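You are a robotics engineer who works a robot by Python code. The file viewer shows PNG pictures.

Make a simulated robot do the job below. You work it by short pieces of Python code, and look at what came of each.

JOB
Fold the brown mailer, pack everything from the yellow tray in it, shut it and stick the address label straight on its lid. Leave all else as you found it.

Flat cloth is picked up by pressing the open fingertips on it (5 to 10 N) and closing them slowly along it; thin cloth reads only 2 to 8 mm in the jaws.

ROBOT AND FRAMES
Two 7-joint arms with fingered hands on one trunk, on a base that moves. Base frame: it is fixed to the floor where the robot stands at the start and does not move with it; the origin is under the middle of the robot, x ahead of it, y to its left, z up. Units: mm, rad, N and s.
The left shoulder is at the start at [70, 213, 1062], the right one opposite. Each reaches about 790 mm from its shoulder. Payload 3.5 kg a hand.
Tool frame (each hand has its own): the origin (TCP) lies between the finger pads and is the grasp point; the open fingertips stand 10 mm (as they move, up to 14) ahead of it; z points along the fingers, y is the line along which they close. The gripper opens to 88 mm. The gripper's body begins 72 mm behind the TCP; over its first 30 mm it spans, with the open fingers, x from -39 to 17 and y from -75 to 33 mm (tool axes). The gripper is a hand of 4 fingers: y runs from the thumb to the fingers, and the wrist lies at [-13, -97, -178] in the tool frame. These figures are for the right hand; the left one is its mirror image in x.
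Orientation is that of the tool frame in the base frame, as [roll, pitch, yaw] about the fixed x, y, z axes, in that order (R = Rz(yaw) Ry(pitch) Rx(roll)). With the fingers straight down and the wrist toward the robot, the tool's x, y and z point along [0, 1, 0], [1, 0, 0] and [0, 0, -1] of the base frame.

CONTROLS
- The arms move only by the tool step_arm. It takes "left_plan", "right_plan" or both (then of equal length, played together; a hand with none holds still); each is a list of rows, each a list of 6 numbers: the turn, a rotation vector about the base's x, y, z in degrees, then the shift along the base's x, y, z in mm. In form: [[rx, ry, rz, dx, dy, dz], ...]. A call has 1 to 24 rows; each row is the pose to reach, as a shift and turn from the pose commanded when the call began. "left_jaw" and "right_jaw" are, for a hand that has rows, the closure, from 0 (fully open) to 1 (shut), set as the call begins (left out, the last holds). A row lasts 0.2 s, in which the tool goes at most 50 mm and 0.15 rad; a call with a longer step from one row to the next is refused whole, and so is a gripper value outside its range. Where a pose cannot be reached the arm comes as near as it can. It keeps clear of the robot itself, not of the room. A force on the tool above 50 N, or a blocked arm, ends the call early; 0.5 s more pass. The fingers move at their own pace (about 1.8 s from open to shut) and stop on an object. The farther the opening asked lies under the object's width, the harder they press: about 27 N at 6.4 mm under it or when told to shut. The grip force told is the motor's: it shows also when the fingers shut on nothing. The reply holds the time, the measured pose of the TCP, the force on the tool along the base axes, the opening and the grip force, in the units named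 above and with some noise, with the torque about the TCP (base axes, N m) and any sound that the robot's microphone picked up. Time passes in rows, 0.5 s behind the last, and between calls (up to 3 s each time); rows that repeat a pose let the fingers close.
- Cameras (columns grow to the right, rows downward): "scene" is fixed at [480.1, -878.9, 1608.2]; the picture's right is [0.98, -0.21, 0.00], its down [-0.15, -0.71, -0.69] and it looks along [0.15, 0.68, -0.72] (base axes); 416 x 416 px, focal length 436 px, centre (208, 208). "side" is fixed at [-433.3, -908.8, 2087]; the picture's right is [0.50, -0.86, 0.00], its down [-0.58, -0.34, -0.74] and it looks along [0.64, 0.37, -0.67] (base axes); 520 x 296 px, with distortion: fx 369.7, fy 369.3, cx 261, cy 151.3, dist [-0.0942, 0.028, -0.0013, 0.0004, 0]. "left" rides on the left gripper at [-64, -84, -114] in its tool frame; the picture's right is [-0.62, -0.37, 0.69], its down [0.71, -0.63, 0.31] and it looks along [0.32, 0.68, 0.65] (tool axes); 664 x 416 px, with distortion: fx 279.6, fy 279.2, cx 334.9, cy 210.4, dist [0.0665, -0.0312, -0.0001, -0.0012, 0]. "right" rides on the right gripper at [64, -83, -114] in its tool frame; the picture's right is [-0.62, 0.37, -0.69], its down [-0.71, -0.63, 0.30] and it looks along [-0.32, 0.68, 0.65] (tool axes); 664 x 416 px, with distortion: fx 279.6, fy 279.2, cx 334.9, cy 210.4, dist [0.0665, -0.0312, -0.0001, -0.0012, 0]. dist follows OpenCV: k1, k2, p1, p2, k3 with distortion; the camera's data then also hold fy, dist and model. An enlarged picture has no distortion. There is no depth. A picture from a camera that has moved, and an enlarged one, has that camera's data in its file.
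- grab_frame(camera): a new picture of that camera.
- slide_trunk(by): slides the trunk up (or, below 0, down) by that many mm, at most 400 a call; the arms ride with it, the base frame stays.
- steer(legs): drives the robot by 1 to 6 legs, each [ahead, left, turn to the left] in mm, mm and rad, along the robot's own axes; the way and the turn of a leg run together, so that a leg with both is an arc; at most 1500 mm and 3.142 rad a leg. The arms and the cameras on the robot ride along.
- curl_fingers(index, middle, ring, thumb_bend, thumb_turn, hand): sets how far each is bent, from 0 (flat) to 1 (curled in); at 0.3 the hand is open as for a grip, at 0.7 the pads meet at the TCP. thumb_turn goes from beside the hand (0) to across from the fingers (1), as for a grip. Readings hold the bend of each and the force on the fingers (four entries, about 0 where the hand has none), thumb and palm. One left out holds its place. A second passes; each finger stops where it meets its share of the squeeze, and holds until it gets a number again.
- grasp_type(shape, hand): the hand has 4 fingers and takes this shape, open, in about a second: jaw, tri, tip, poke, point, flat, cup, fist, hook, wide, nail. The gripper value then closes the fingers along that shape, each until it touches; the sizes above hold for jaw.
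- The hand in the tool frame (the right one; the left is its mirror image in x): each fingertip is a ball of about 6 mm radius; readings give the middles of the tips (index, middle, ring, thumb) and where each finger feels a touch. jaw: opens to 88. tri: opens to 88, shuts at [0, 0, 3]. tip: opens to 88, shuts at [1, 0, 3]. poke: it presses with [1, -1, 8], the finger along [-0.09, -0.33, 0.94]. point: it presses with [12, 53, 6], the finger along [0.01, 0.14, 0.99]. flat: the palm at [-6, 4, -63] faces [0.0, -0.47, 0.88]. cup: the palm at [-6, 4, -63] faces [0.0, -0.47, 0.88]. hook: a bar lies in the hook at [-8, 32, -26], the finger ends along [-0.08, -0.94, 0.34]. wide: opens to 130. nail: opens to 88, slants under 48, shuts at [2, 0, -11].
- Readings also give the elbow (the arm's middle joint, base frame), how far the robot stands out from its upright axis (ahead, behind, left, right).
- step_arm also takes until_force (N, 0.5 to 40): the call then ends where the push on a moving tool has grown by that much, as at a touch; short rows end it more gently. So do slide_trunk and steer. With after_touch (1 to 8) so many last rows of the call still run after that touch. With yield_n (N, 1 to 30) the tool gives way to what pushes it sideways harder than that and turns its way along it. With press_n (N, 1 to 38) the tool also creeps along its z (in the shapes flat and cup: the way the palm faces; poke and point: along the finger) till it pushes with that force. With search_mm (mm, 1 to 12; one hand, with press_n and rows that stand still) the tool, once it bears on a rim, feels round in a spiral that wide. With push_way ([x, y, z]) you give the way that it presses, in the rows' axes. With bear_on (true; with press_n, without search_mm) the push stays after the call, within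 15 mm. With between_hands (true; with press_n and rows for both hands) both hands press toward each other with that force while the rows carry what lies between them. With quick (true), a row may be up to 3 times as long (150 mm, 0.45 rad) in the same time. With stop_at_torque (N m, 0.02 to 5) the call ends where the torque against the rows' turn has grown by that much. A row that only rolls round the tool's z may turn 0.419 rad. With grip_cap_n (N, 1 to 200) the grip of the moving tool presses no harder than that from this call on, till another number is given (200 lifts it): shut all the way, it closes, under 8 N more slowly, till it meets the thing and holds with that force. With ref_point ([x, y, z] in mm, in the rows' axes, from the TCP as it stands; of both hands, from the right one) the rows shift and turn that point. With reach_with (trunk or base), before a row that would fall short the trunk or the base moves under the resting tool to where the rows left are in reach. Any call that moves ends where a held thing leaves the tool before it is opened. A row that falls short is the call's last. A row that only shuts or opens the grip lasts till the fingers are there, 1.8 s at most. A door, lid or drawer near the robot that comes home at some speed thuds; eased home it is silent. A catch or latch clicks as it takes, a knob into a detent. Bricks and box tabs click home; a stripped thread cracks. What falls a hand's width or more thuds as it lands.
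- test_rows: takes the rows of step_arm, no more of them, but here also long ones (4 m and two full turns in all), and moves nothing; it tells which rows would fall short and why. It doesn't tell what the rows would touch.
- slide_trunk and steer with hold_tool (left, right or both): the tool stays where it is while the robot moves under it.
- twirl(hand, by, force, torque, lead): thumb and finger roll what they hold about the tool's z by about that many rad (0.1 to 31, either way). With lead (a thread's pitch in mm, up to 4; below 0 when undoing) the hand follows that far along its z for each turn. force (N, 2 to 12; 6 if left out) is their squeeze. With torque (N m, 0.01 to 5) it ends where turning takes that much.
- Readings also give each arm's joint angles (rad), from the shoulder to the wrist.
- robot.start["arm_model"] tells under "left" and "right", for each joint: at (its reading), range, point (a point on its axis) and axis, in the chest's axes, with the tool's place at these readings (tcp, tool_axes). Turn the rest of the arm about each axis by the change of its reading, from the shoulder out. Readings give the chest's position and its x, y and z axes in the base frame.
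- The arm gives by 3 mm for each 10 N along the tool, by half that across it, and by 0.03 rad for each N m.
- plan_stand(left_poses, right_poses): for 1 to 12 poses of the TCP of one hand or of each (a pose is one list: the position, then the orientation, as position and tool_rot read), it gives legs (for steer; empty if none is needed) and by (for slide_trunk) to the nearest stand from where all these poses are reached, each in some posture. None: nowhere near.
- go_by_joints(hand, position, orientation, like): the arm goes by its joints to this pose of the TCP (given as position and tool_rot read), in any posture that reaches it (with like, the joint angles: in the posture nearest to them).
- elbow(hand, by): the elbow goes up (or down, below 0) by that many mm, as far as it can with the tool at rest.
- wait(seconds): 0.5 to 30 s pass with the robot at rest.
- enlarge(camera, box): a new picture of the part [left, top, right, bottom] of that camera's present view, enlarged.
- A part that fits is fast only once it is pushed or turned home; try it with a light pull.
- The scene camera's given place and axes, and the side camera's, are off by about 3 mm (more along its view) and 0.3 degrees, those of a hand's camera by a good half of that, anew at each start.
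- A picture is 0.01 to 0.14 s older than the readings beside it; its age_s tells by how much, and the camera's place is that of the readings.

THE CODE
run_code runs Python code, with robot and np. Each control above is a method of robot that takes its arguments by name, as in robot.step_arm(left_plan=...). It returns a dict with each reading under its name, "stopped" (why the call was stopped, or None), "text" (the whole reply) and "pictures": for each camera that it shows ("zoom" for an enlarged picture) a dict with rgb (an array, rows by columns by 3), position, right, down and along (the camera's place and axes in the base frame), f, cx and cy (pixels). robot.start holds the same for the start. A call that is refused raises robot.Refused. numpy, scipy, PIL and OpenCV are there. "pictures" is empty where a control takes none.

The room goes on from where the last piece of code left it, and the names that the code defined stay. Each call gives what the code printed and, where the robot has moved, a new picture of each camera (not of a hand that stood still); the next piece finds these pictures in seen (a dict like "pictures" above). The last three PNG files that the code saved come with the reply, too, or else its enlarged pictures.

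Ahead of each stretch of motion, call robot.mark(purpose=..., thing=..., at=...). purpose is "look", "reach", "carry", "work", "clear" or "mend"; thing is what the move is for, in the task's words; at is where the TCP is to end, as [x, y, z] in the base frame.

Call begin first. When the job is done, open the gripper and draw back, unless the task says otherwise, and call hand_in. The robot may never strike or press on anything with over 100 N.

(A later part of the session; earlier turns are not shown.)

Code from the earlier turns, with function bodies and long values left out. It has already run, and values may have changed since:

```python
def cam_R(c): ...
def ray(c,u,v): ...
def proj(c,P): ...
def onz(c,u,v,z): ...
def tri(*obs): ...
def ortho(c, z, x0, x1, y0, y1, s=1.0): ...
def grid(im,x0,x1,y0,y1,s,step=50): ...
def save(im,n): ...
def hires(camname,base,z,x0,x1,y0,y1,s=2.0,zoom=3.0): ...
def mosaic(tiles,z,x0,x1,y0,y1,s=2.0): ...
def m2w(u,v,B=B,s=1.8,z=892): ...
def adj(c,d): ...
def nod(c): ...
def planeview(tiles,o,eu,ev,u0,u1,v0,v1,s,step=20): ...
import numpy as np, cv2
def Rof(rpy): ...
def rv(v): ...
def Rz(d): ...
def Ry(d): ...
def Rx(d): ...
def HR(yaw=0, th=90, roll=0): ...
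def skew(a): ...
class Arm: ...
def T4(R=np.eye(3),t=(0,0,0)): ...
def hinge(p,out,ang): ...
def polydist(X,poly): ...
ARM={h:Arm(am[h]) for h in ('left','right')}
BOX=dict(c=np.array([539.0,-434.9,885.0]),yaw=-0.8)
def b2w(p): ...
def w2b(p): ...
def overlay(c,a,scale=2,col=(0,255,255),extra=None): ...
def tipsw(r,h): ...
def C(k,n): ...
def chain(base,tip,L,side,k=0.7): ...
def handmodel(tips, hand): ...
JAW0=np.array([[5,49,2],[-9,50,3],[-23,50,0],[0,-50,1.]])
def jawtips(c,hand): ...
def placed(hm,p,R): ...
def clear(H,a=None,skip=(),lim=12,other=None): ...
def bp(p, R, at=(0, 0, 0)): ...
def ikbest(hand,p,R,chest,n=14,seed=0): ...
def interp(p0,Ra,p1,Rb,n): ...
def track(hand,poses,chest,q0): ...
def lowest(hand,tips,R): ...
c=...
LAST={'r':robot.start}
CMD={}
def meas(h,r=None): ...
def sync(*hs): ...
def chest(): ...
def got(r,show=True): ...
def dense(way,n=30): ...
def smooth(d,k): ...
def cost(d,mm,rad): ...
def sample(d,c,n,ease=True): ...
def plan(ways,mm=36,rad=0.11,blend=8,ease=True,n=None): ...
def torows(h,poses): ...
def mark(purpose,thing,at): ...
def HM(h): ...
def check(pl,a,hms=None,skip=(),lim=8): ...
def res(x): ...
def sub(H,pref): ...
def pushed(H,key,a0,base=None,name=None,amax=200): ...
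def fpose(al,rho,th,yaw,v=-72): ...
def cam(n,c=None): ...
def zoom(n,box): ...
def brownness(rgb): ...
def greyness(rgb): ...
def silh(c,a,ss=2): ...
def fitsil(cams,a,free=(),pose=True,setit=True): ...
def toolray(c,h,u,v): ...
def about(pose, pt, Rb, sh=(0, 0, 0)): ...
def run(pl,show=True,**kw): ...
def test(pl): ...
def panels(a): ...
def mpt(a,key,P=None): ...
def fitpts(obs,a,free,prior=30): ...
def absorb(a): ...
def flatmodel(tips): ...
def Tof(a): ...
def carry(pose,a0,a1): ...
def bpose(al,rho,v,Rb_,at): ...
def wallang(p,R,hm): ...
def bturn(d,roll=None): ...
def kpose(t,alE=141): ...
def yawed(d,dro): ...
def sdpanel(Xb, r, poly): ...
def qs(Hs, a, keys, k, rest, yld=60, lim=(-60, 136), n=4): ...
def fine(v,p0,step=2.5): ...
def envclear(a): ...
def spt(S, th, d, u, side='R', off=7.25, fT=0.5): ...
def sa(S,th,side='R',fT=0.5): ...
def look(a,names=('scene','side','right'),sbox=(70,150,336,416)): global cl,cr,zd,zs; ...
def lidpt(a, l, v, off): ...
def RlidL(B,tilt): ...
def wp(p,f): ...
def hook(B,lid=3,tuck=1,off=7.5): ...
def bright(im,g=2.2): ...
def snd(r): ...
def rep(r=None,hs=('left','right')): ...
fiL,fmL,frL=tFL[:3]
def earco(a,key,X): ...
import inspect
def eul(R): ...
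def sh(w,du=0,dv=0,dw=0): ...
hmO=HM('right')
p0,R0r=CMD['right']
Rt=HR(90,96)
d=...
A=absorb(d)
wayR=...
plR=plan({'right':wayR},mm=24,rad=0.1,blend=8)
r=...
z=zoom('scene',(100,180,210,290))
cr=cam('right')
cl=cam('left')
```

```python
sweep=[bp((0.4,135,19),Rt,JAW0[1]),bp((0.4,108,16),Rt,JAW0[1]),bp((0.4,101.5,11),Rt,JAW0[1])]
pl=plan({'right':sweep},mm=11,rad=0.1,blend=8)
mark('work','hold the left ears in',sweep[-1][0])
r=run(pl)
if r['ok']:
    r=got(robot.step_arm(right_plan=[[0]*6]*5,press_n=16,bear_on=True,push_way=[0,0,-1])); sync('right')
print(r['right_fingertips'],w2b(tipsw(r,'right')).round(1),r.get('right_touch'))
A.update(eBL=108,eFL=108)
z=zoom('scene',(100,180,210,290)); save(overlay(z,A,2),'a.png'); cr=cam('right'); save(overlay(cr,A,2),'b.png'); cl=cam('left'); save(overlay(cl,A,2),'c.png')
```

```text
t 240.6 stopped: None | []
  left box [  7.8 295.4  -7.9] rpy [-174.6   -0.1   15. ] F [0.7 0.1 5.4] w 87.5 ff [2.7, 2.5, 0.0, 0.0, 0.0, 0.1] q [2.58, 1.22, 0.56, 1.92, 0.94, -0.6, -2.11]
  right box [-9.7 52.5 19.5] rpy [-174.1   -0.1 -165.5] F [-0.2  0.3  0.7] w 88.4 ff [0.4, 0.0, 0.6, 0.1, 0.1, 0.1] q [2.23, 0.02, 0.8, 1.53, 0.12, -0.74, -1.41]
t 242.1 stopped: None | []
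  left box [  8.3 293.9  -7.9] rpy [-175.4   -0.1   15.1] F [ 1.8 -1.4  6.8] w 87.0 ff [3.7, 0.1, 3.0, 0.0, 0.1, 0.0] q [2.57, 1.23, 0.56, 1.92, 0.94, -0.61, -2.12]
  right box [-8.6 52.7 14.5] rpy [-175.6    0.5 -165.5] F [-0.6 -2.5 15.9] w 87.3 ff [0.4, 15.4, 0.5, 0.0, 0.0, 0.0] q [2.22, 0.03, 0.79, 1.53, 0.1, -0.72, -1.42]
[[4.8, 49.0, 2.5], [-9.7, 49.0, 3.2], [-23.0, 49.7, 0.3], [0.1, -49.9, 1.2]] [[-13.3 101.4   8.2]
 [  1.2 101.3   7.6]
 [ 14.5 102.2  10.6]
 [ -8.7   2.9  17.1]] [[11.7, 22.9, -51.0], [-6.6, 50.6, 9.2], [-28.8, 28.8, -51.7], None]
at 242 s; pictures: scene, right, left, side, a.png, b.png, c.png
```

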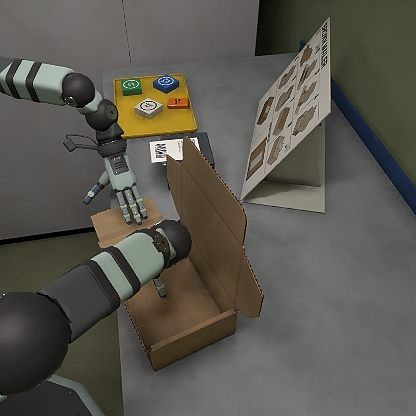

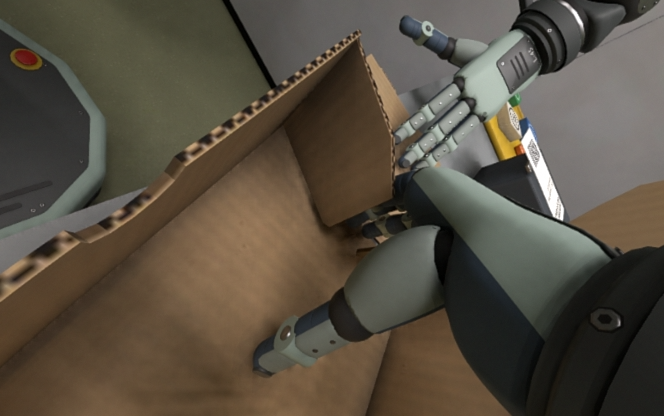

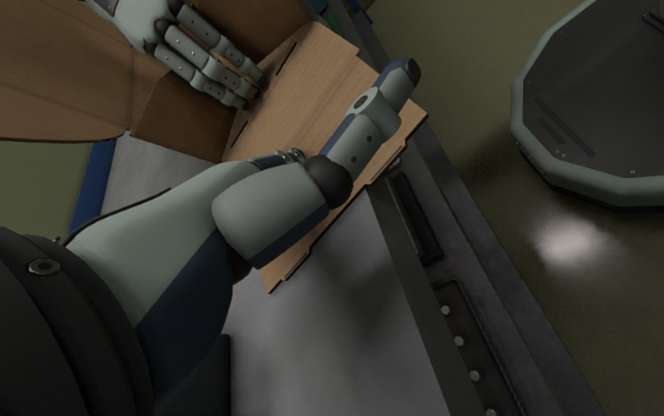

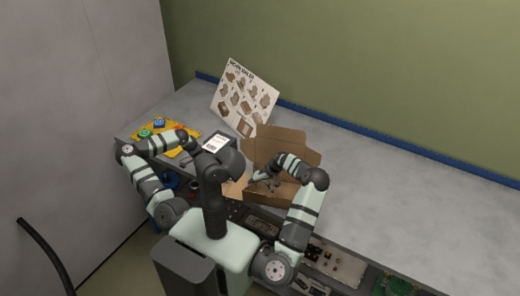

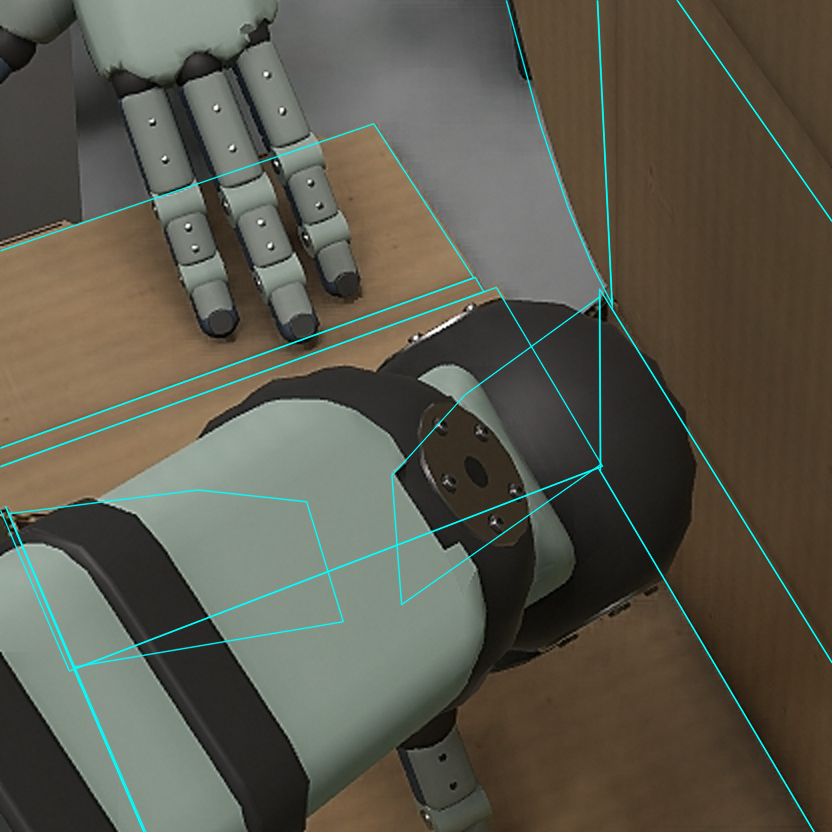

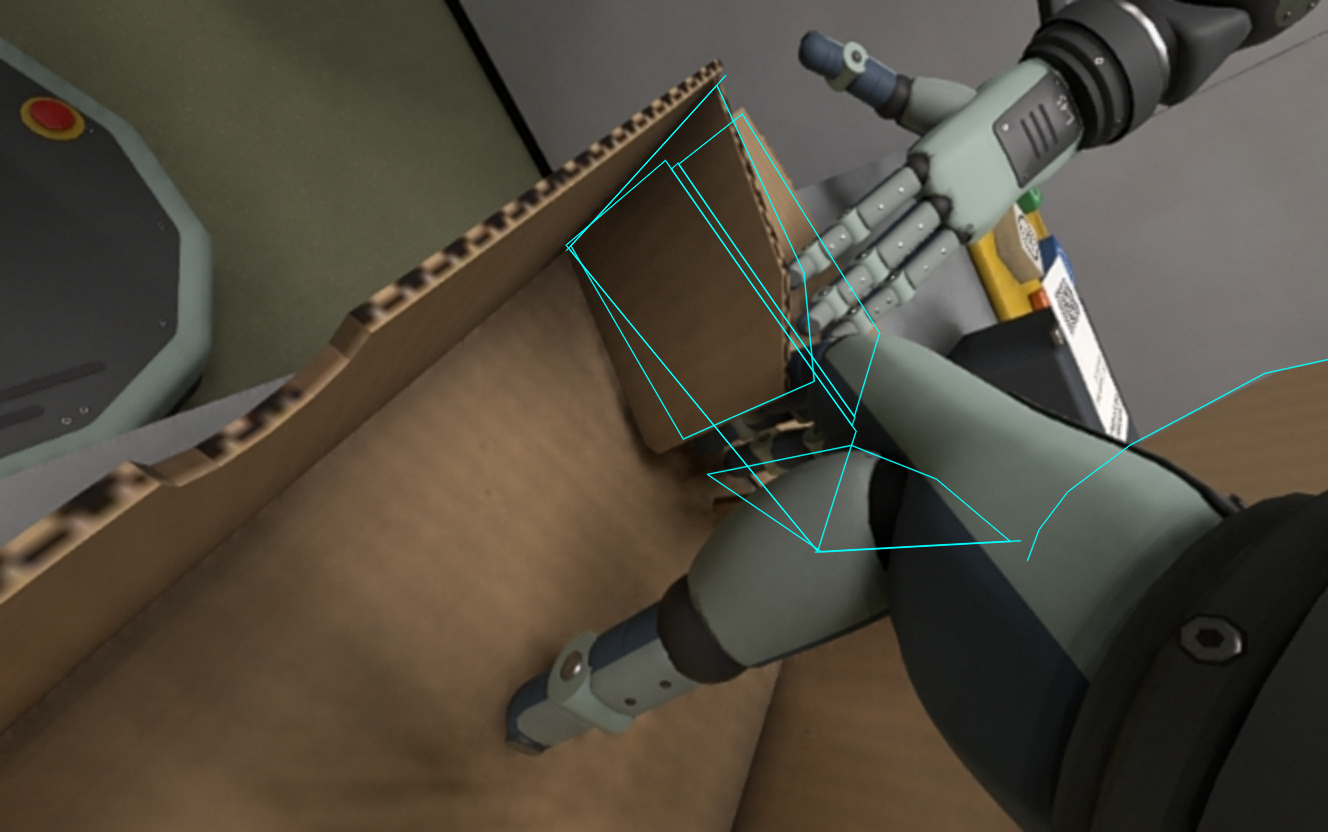

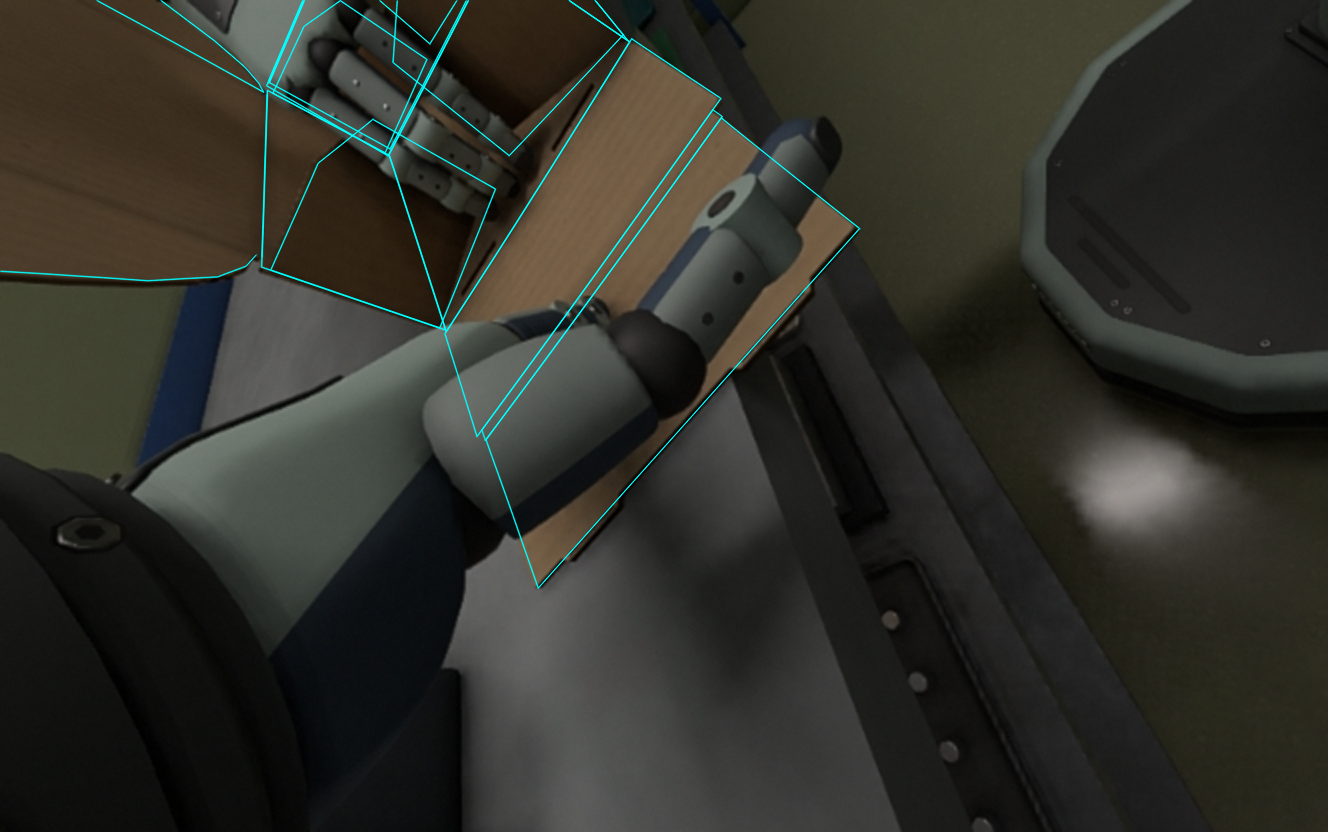

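```python
A.update(eBL=115,eFL=115)
hmNow=HM('left'); sync('left')
def Lt(p,th,yaw=-90): return bp(p,HR(yaw,th),fmL)
out=[Lt((15,212,26),95),Lt((-40,270,26),86),Lt((-66,302,8),80)]
under=[Lt((-66,300,-22),77),Lt((-65,262,-28),76),Lt((-65,244,-26),76)]
pl=plan({'left':out+under},mm=18,rad=0.1,blend=8)
check(pl,A,hms={'left':hmNow},lim=9)
for w in under: 
    X,rr,nn=placed(hmNow,*w); m=X[:,2]-rr<879; print('max x below the top',(X[m,0]+rr[m]).max().round(1),X[m][np.argmax(X[m,0]+rr[m])].round(0))
st=[(4,2,50,-63,75),(15,8,50,-52,73),(30,13,50,-32,68),(45,18,50,-14,64),(60,22,50,-2,62)]
for S,t,d_,u,th in st:
    w=Lt(spt(S,t,d_,u,'L'),th); print(S,w2b(w[0]).round(0),clear(placed(hmNow,*w),dict(A,**sa(S,t,'L')),(),12,placed(HM('right'),*CMD['right'])))
# table edge
c=cl; print(onz(c,(745/2,390/2),878.5) if True else '',onz(c,(900/2,830/2),878.5))
```

```text
left 14 rows; ik err 0.0 margin 0.02 q end [ 2.   1.8  1.1  2.   1.  -0.6 -2.4]
   11 {'IL': ('middle2', 7.6)}
   12 {'IL': ('middle2', 4.0), 'table': ('ring3', 6.3)}
   13 {'IL': ('middle1', -1.7), 'table': ('ring3', 3.1)}
max x below the top 388.8 [ 383. -139.  860.]
max x below the top 399.4 [ 393. -175.  854.]
max x below the top 403.9 [ 398. -193.  856.]
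4 [-72. 332. -37.] {'IL': ('middle3', -6.7), 'table': ('ring3', 4.6)}
15 [-61. 326.  -9.] {'IL': ('middle3', -7.3)}
30 [-41. 306.  20.] {'IL': ('middle3', -6.9)}
45 [-23. 277.  44.] {'IL': ('middle3', -4.7)}
60 [-11. 243.  62.] {'IL': ('middle3', -2.0)}
Traceback (most recent call last):
  File "code160", line 14, in <module>
    c=cl; print(onz(c,(745/2,390/2),878.5) if True else '',onz(c,(900/2,830/2),878.5))
                ~~~^^^^^^^^^^^^^^^^^^^^^^^
TypeError: onz() missing 1 required positional argument: 'z'
at 242 s; pictures: none, as the robot has not moved
```

```python
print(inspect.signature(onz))
print(onz(cl,742/2,390/2,878.5),onz(cl,898/2,830/2,878.5))
print(ARM['left'].rg.round(2).tolist())
print(test(pl))
```

```text
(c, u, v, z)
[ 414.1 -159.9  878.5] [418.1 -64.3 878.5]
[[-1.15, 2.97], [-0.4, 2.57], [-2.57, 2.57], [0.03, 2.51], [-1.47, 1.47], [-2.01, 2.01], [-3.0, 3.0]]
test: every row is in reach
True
at 242 s; pictures: scene, side
```

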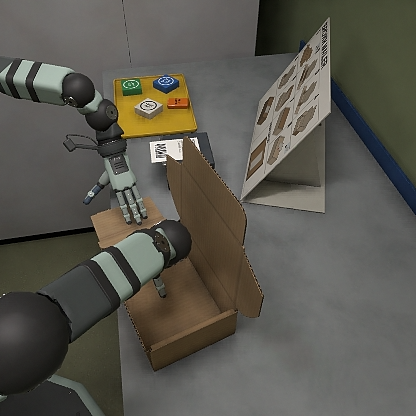

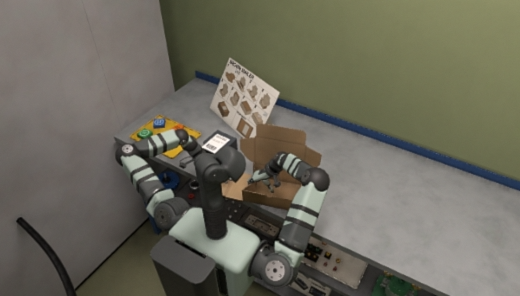

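```python
mark('reach','left side panel of the mailer, from below',under[-1][0])
pl=plan({'left':[(CMD['left'][0]+[0,0,14],CMD['left'][1])]+out},mm=20,rad=0.1,blend=8)
r=run(pl); sync('left')
pl=plan({'left':under},mm=15,rad=0.1,blend=8)
if r['ok'] and test(pl): r=run(pl)
print(w2b(tipsw(r,'left')).round(1),r.get('left_touch'),r.get('right_still pressing with'))
z=zoom('scene',(60,160,210,310)); save(overlay(z,A,2),'a.png'); cr=cam('right'); save(overlay(cr,A,2),'b.png'); cl=cam('left'); save(overlay(cl,A,2),'c.png')
```

```text
t 244.4 stopped: None | []
  left box [-76.3 388.7 -25.6] rpy [171.3   0.3  14.7] F [-0.4 -0.1 -0.3] w 87.5 ff [0.1, 0.1, 0.0, 0.0, 0.1, 0.0] q [2.0, 1.79, 1.36, 1.9, 1.44, -0.71, -2.63]
  right box [-8.4 51.5 15.7] rpy [-175.6    0.5 -165.2] F [-1.3 -4.6 15.4] w 87.6 ff [0.5, 14.8, 0.6, 0.0, 0.0, 0.0] q [2.22, 0.04, 0.79, 1.53, 0.09, -0.73, -1.42]
test: every row is in reach
t 246.6 stopped: None | []
  left box [-73.7 327.4 -62.4] rpy [165.9  -0.1  14.4] F [ 0.5  0.6 -0.5] w 87.5 ff [0.1, 0.1, 0.0, 0.1, 0.1, 0.0] q [1.96, 1.78, 1.13, 2.03, 1.04, -0.66, -2.47]
  right box [-8.4 51.5 15.8] rpy [-175.4    0.5 -165.3] F [-1.4 -4.6 14.9] w 87.7 ff [0.5, 14.7, 0.3, 0.0, 0.1, 0.0] q [2.22, 0.03, 0.78, 1.53, 0.09, -0.72, -1.42]
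[[ -83.9  254.9  -22. ]
 [ -65.3  244.   -23.3]
 [ -46.3  252.9  -23. ]
 [-151.1  331.6  -16.4]] None 16
at 247 s; pictures: scene, left, side, a.png, b.png, c.png
```

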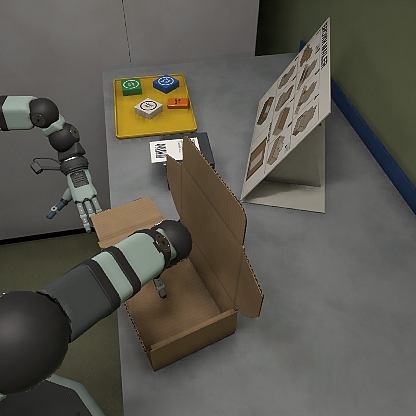

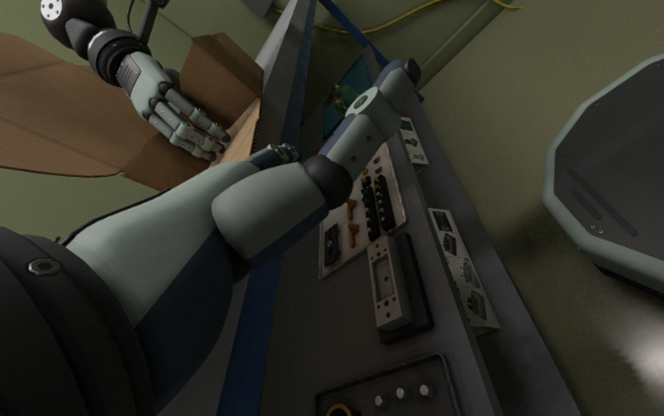

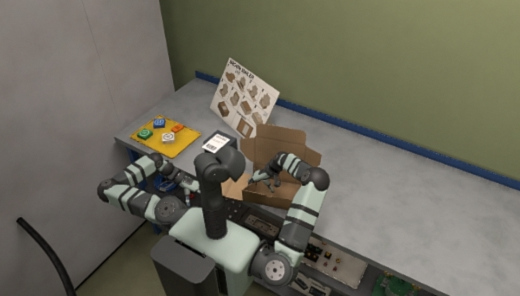

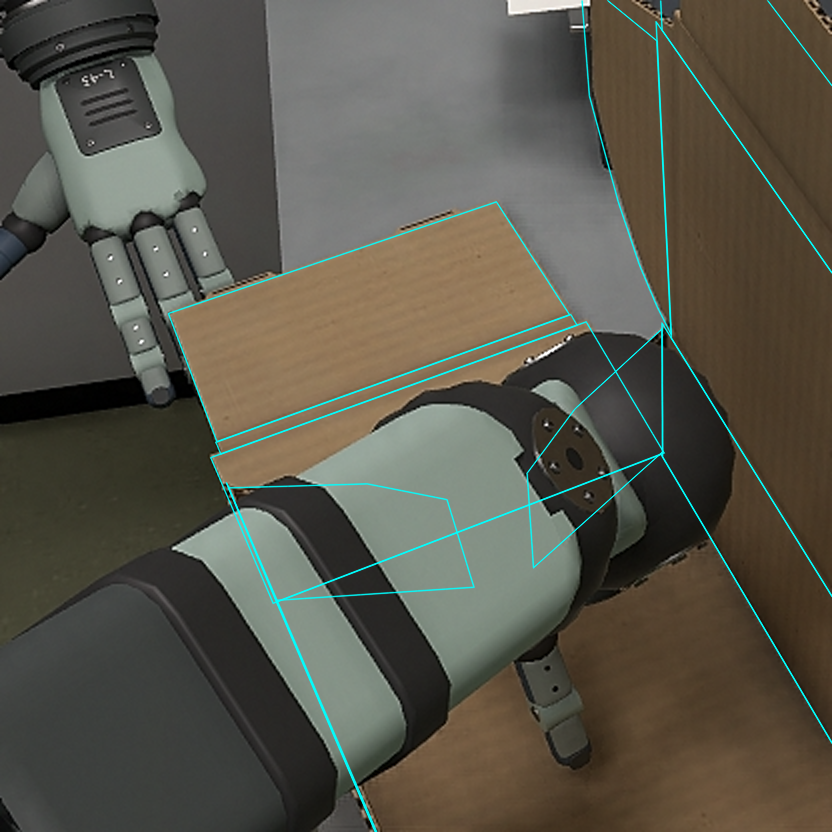

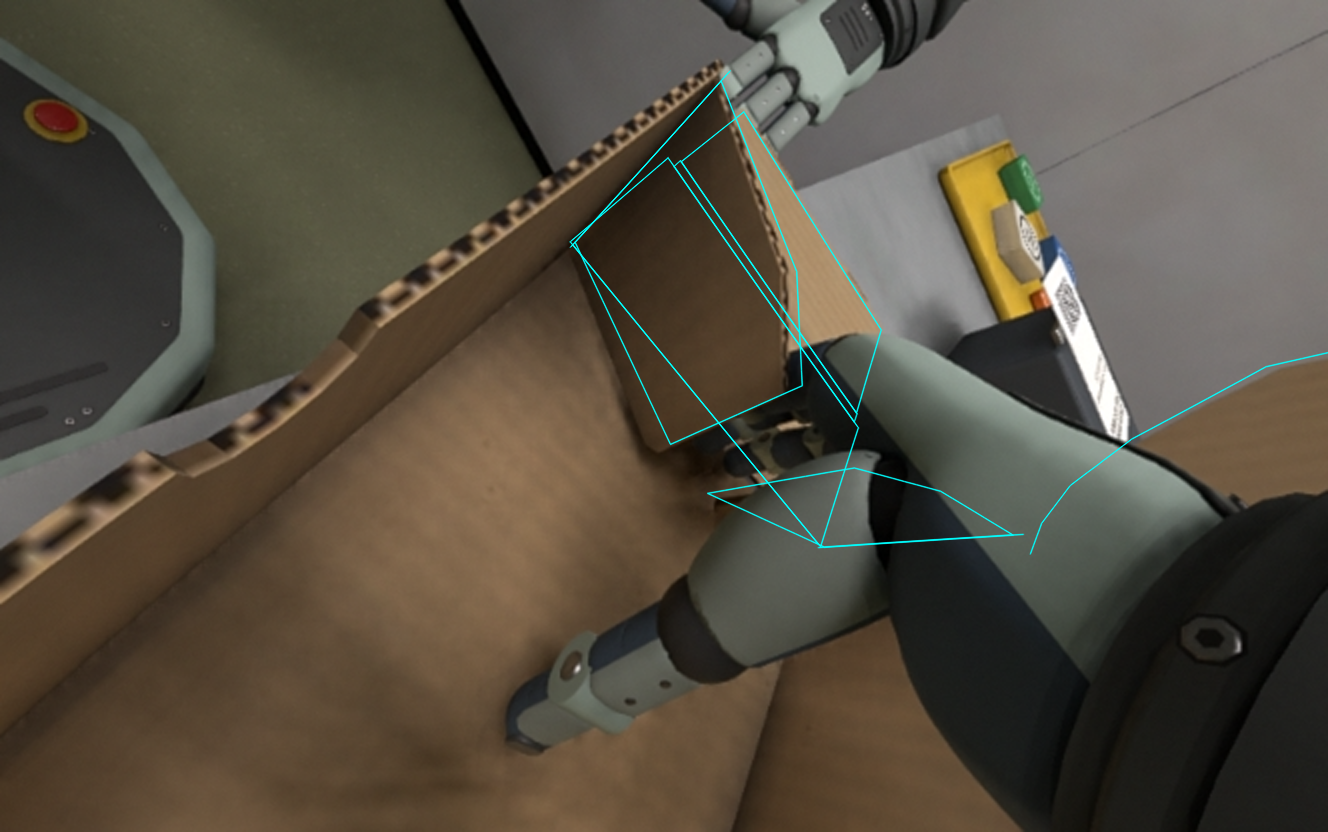

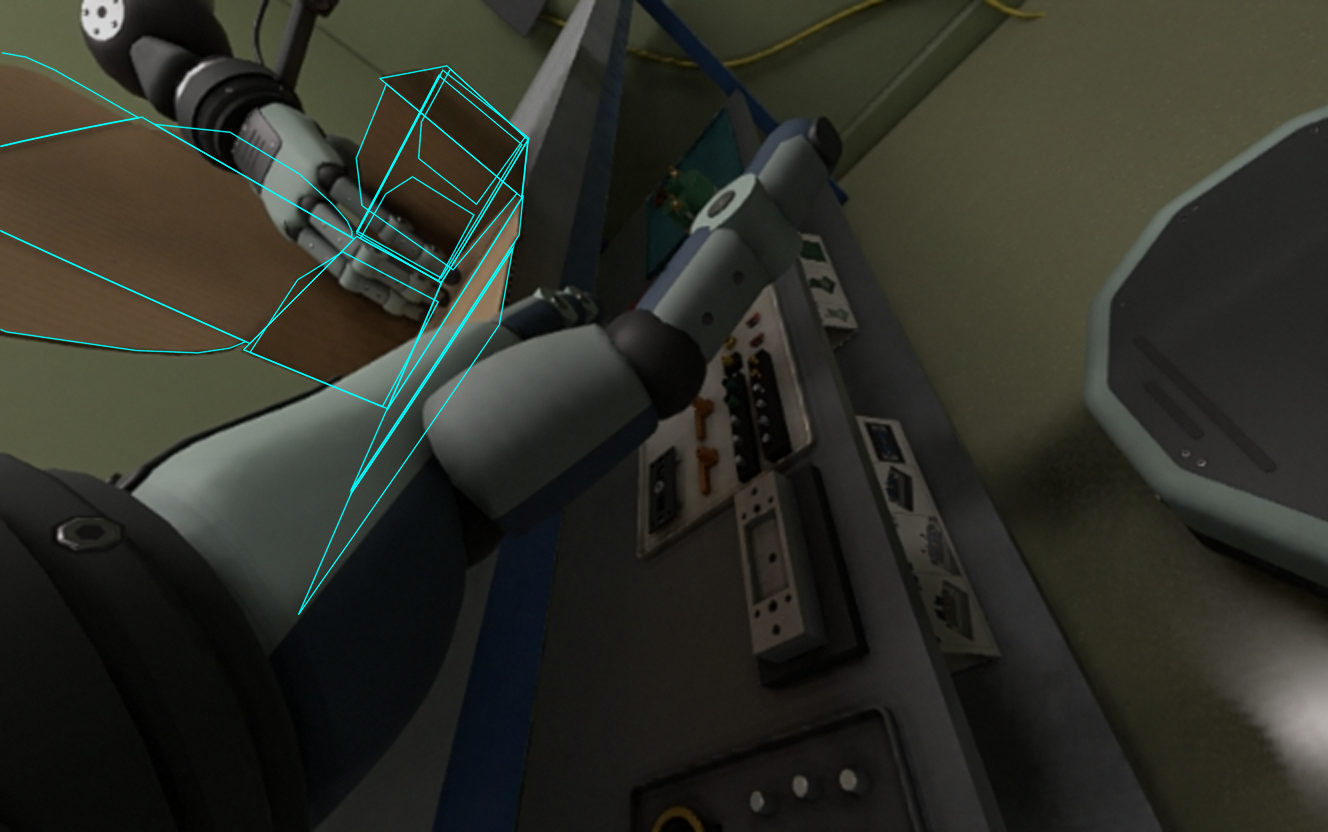

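```python
st=[(2,1,48,-64,75),(15,8,48,-60,73),(30,13,48,-45,68),(45,18,48,-22,64),(60,22,48,-3,62)]
way=[Lt(spt(S,t,d_,u,'L'),th) for S,t,d_,u,th in st]
pl=plan({'left':way},mm=12,rad=0.1,blend=10)
if test(pl):
    mark('work','left side wall of the mailer',way[-1][0])
    r=run(pl)
print(w2b(tipsw(r,'left')).round(1),r.get('left_touch'),r.get('right_still pressing with'))
A.update(sa(60,22,'L'))
z=zoom('scene',(60,160,210,310)); save(overlay(z,A,2),'a.png'); cr=cam('right'); save(overlay(cr,A,2),'b.png'); cl=cam('left'); save(overlay(cl,A,2),'c.png')
```

```text
test: every row is in reach
t 250.2 stopped: None | []
  left box [-11.5 245.8  59.3] rpy [151.9   0.3  14.3] F [ 0.1  0.5 -0.5] w 87.4 ff [0.1, 1.0, 0.0, 0.0, 0.1, 0.0] q [2.1, 1.57, 1.17, 1.96, 0.73, -0.84, -2.02]
  right box [-8.2 51.7 15.8] rpy [-175.4    0.6 -165.4] F [-0.6 -4.5 14.6] w 87.8 ff [0.3, 15.0, 0.4, 0.0, 0.0, 0.1] q [2.22, 0.04, 0.78, 1.53, 0.09, -0.72, -1.42]
[[-21.3 185.3 116.2]
 [ -1.1 175.3 117.4]
 [ 16.2 183.  115.4]
 [-88.6 261.2 103.5]] [None, [13.3, 96.8, -17.1], None, None] 16
at 250 s; pictures: scene, left, side, a.png, b.png, c.png
```

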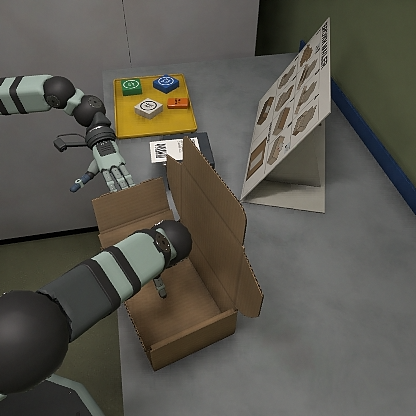

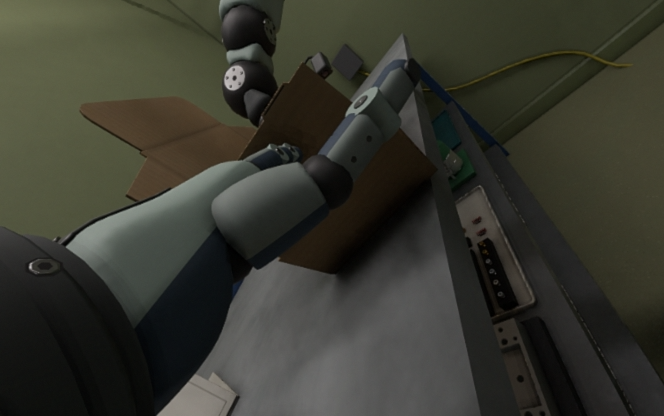

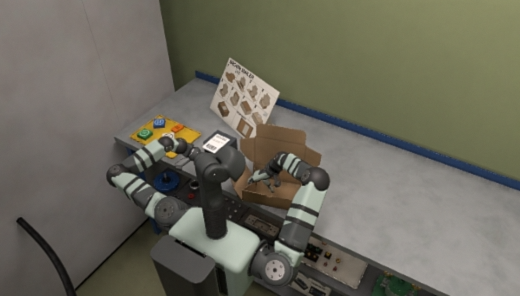

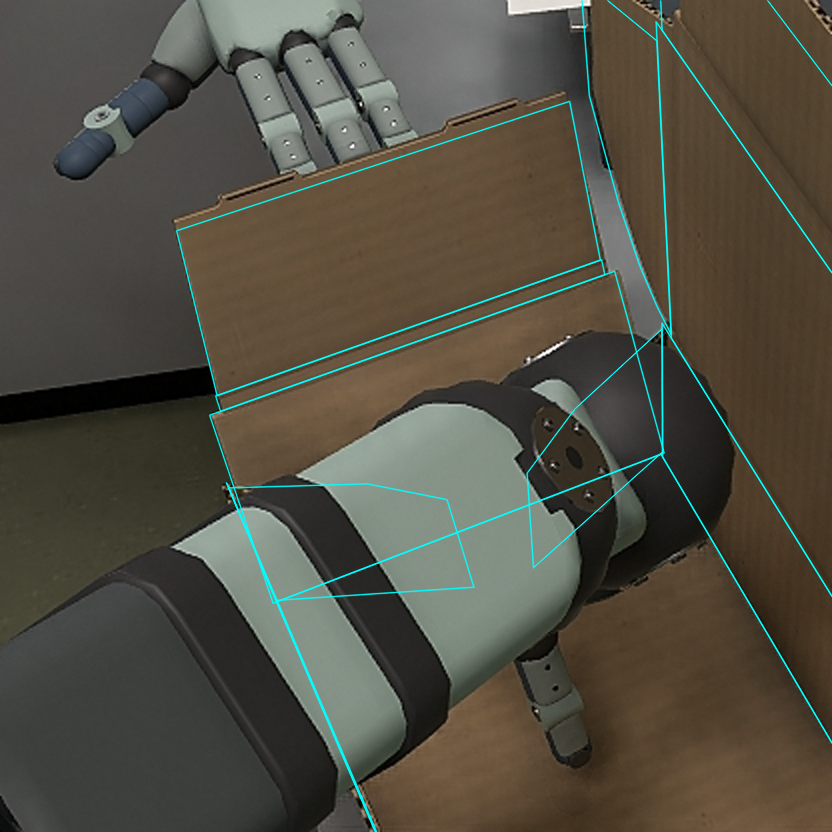

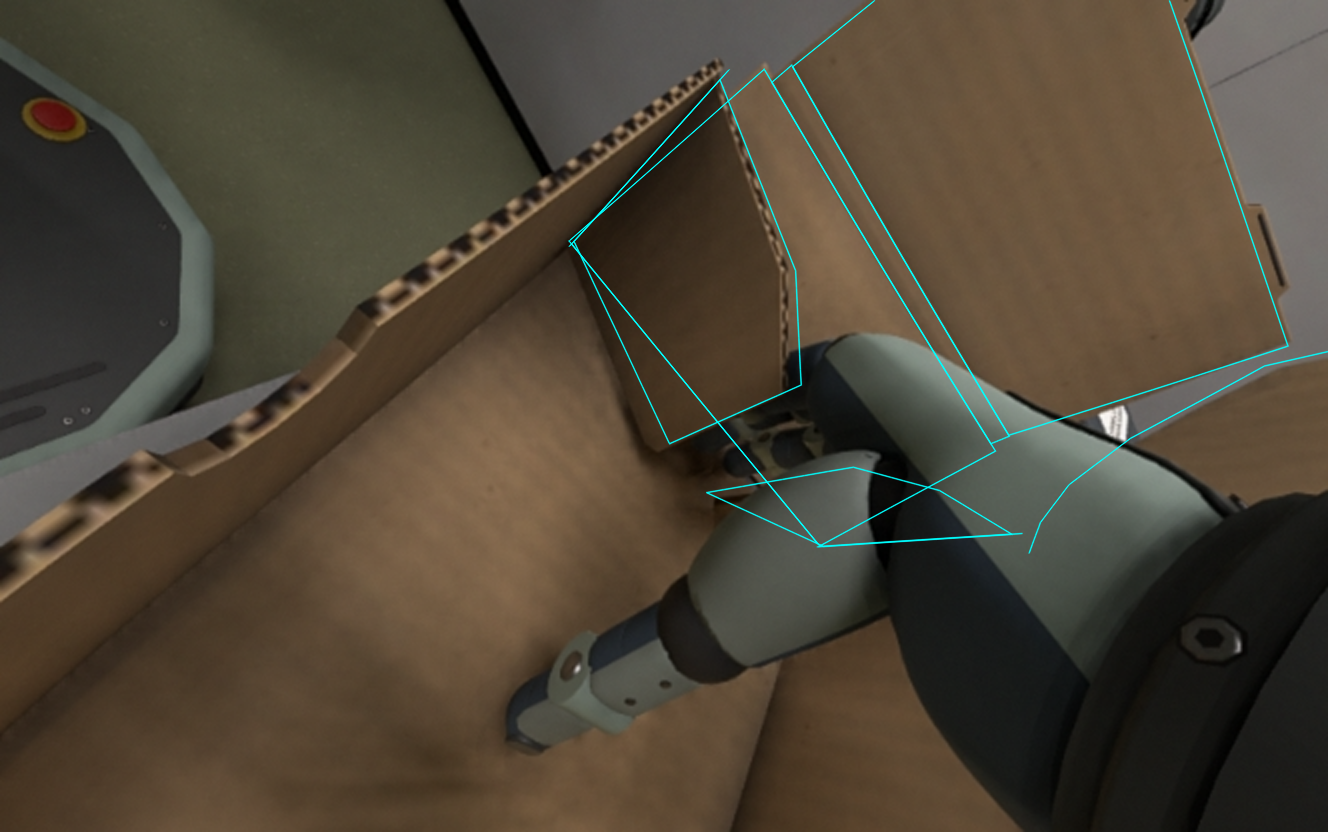

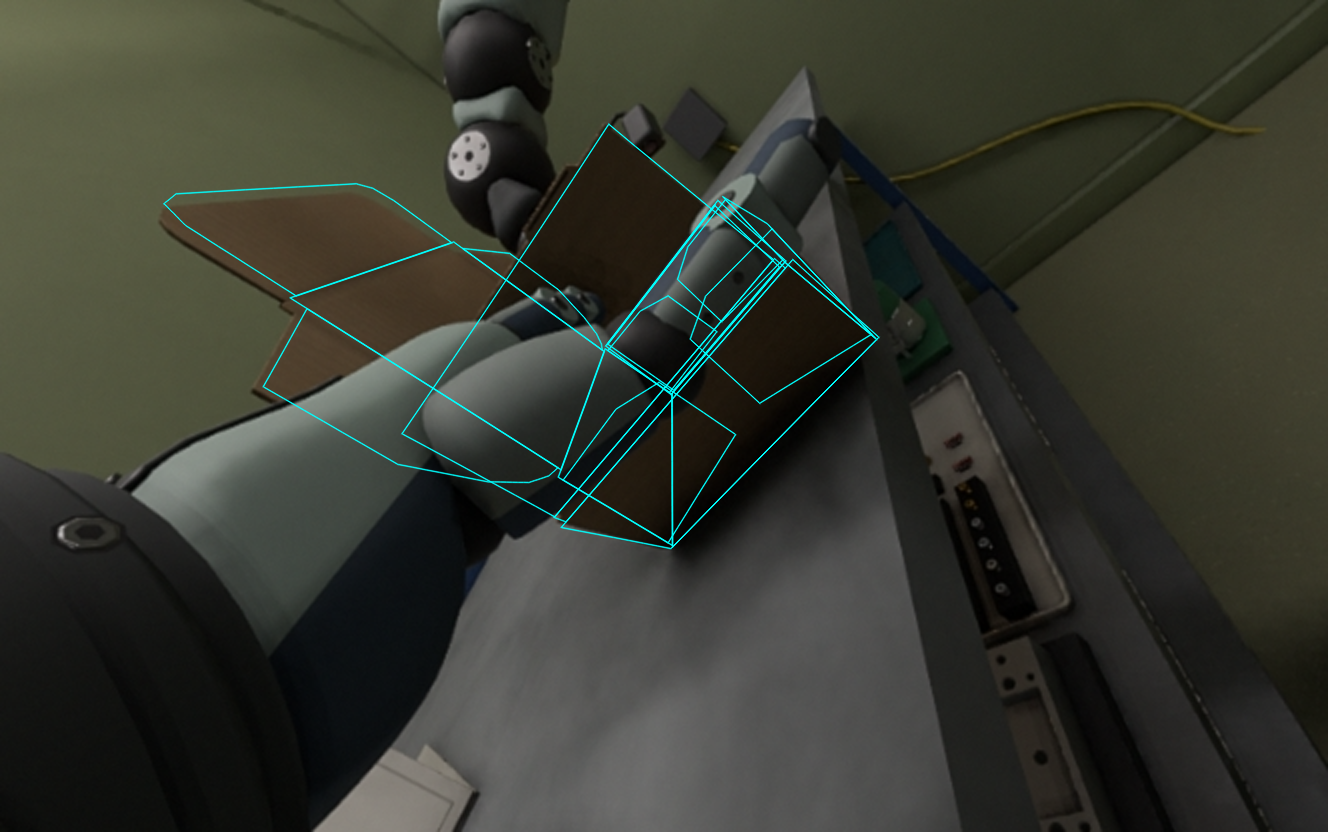

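```python
sync('right'); r=LAST['r']
T=tipsw(r,'right'); print(w2b(T).round(1))
pm,Rm=CMD['right']
axb=Rz(BOX['yaw'])@np.array([1.,0,0])   # +u axis: a positive turn lifts the +v side (fingers)
def rotabout(w,pt,deg): Q=rv(axb*np.radians(deg)); return (pt+Q@(w[0]-pt),Q@w[1])
w1=rotabout(CMD['right'],T[1],5.2)
w2=rotabout(w1,w1[0]+w1[1]@np.array([0,0,2.]),2.6)
th0=np.array([0.1,-49.9,1.2]); thumbW=w2[0]+w2[1]@th0
w3=rotabout(w2,thumbW,7)
print([w2b(w[0]+w[1]@t).round(1) for w in (w1,w2,w3) for t in (th0,np.array([-9.7,49,3.2]))])
def thumbat(c): return np.array([0,-50+43*c,np.interp(c,[0,0.25,0.45,1],[1.2,2.7,3.1,3])])
cl_=[]
for c in np.linspace(0,1,12)[1:]:
    R=rv(axb*np.radians(6*c))@w3[1]; cl_.append((thumbW-R@thumbat(c),R))
off=lambda w:(w[0]+[0,0,2.3],w[1])
hmC=handmodel(jawtips(1,'right'),'right')
print('end',w2b(cl_[-1][0]).round(1),eul(cl_[-1][1]))
for t in (36,60,76,90,110,130,150):
    print(t,clear(placed(hmC,*off(cl_[-1])),dict(A,eBL=90,eFL=90,**sa(90,t,'L')),('base','table'),25))
print(test({'right':[w1,w2,w3]+cl_}))
```

```text
[[-13.  100.3   9.4]
 [  0.7 100.8   8.9]
 [ 15.3 101.5  11.7]
 [ -8.3   1.8  18.6]]
[array([-8.3,  1.4,  9.6]), array([  1.6, 100.3,   8.8]), array([-8.3,  1.4,  7.3]), array([  1.6, 100.3,  11. ]), array([-8.3,  1.4,  7.3]), array([ 1.6, 99.1, 23. ])]
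end [-8.3  7.3 12.1] [ 164.    1. -166.]
36 {'F': ('cam', 8.8), 'eFR': ('cam', 11.6), 'SR': ('cam', 7.6), 'TR': ('cam', 7.9), 'IR': ('cam', 8.2)}
60 {'F': ('cam', 8.8), 'eFR': ('cam', 11.6), 'SR': ('cam', 7.6), 'TR': ('cam', 7.9), 'IR': ('cam', 8.2)}
76 {'F': ('cam', 8.8), 'IL': ('middle1', 20.6), 'eFR': ('cam', 11.6), 'SR': ('cam', 7.6), 'TR': ('cam', 7.9), 'IR': ('cam', 8.2)}
90 {'F': ('cam', 8.8), 'IL': ('middle1', 14.5), 'eFR': ('cam', 11.6), 'SR': ('cam', 7.6), 'TR': ('cam', 7.9), 'IR': ('cam', 8.2)}
110 {'F': ('cam', 8.8), 'IL': ('ring1', 11.8), 'eFR': ('cam', 11.6), 'SR': ('cam', 7.6), 'TR': ('cam', 7.9), 'IR': ('cam', 8.2)}
130 {'F': ('cam', 8.8), 'eFR': ('cam', 11.6), 'SR': ('cam', 7.6), 'TR': ('cam', 7.9), 'IR': ('cam', 8.2)}
150 {'F': ('cam', 8.8), 'eFR': ('cam', 11.6), 'SR': ('cam', 7.6), 'TR': ('cam', 7.9), 'IR': ('cam', 8.2)}
test: every row is in reach
True
at 250 s; pictures: scene, side
```

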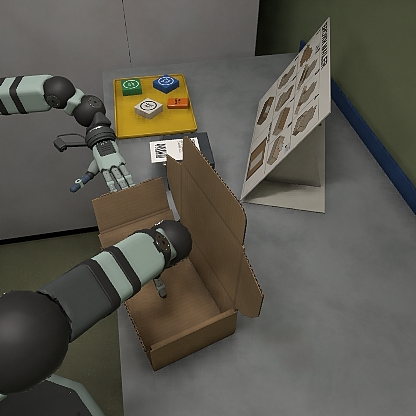

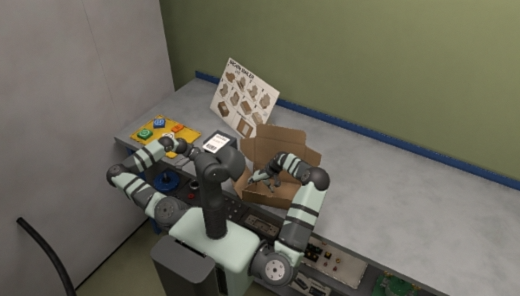

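```python
w3=rotabout(w2,thumbW,6)
cl_=[]
for c in np.linspace(0,1,12)[1:]:
    R=rv(axb*np.radians(4.5*c))@w3[1]; cl_.append((thumbW+[0,0,1.0*c]-R@thumbat(c),R))
mark('work','hold the mailer floor while the ears come to the side wall',cl_[-1][0])
w0=CMD['right']
rock=interp(*w0,*w1,2)+[w2]+interp(*w2,*w3,2)
r=run({'right':rock}); print(w2b(tipsw(r,'right')).round(1),r.get('right_touch'))
if r['ok'] and r['right_finger forces'][4]>6:
    r=run({'right':cl_+[cl_[-1]]*2},right_jaw=1.0); print(w2b(tipsw(r,'right')).round(1),r.get('right_touch'))
A.update(eBL=85,eFL=85)
z=zoom('scene',(60,160,260,360)); save(overlay(z,A,2),'a.png'); cr=cam('right'); save(overlay(cr,A,2),'b.png'); cl=cam('left'); save(overlay(cl,A,2),'c.png')
```

```text
t 251.9 stopped: None | []
  left box [-11.3 246.3  59.3] rpy [151.8   0.3  14.4] F [ 0.5  1.4 -0.3] w 87.4 ff [0.0, 0.7, 0.0, 0.0, 0.1, 0.0] q [2.1, 1.57, 1.18, 1.97, 0.73, -0.84, -2.01]
  right box [-8.6 51.7 13.5] rpy [ 173.3    0.3 -165.4] F [-0.4  1.4 11.3] w 87.6 ff [0.4, 0.0, 0.3, 0.0, 11.1, 0.0] q [2.12, 0.17, 0.8, 1.57, -0.03, -0.68, -1.46]
[[-13.4 100.6  16.7]
 [  0.3 101.2  16.2]
 [ 14.8 101.4  19. ]
 [ -6.9  -0.2   5.6]] [[13.0, 27.3, -46.5], None, [-28.9, 32.9, -46.5], [-0.3, -55.5, 5.0]]
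t 255.1 stopped: None | []
  left box [-11.4 244.4  59.2] rpy [151.9   0.2  14.4] F [ 0.2  1.2 -1.4] w 87.0 ff [0.0, 0.8, 0.0, 0.1, 0.0, 0.1] q [2.1, 1.57, 1.17, 1.96, 0.73, -0.84, -2.02]
  right box [-6.8  7.2 13.7] rpy [ 168.1    0.5 -165.4] F [ 0.7 -7.1 20.8] w 8.1 ff [0.1, 0.0, 0.0, 0.0, 20.8, 0.1] q [2.1, 0.3, 0.76, 1.58, -0.1, -0.74, -1.53]
[[-12.   11.7  10.3]
 [  2.4  12.2  10.6]
 [ 16.5  48.3  23.3]
 [ -6.4  -4.2  10.4]] [None, None, None, [1.3, -13.4, 9.2]]
at 256 s; pictures: scene, right, side, a.png, b.png, c.png
```

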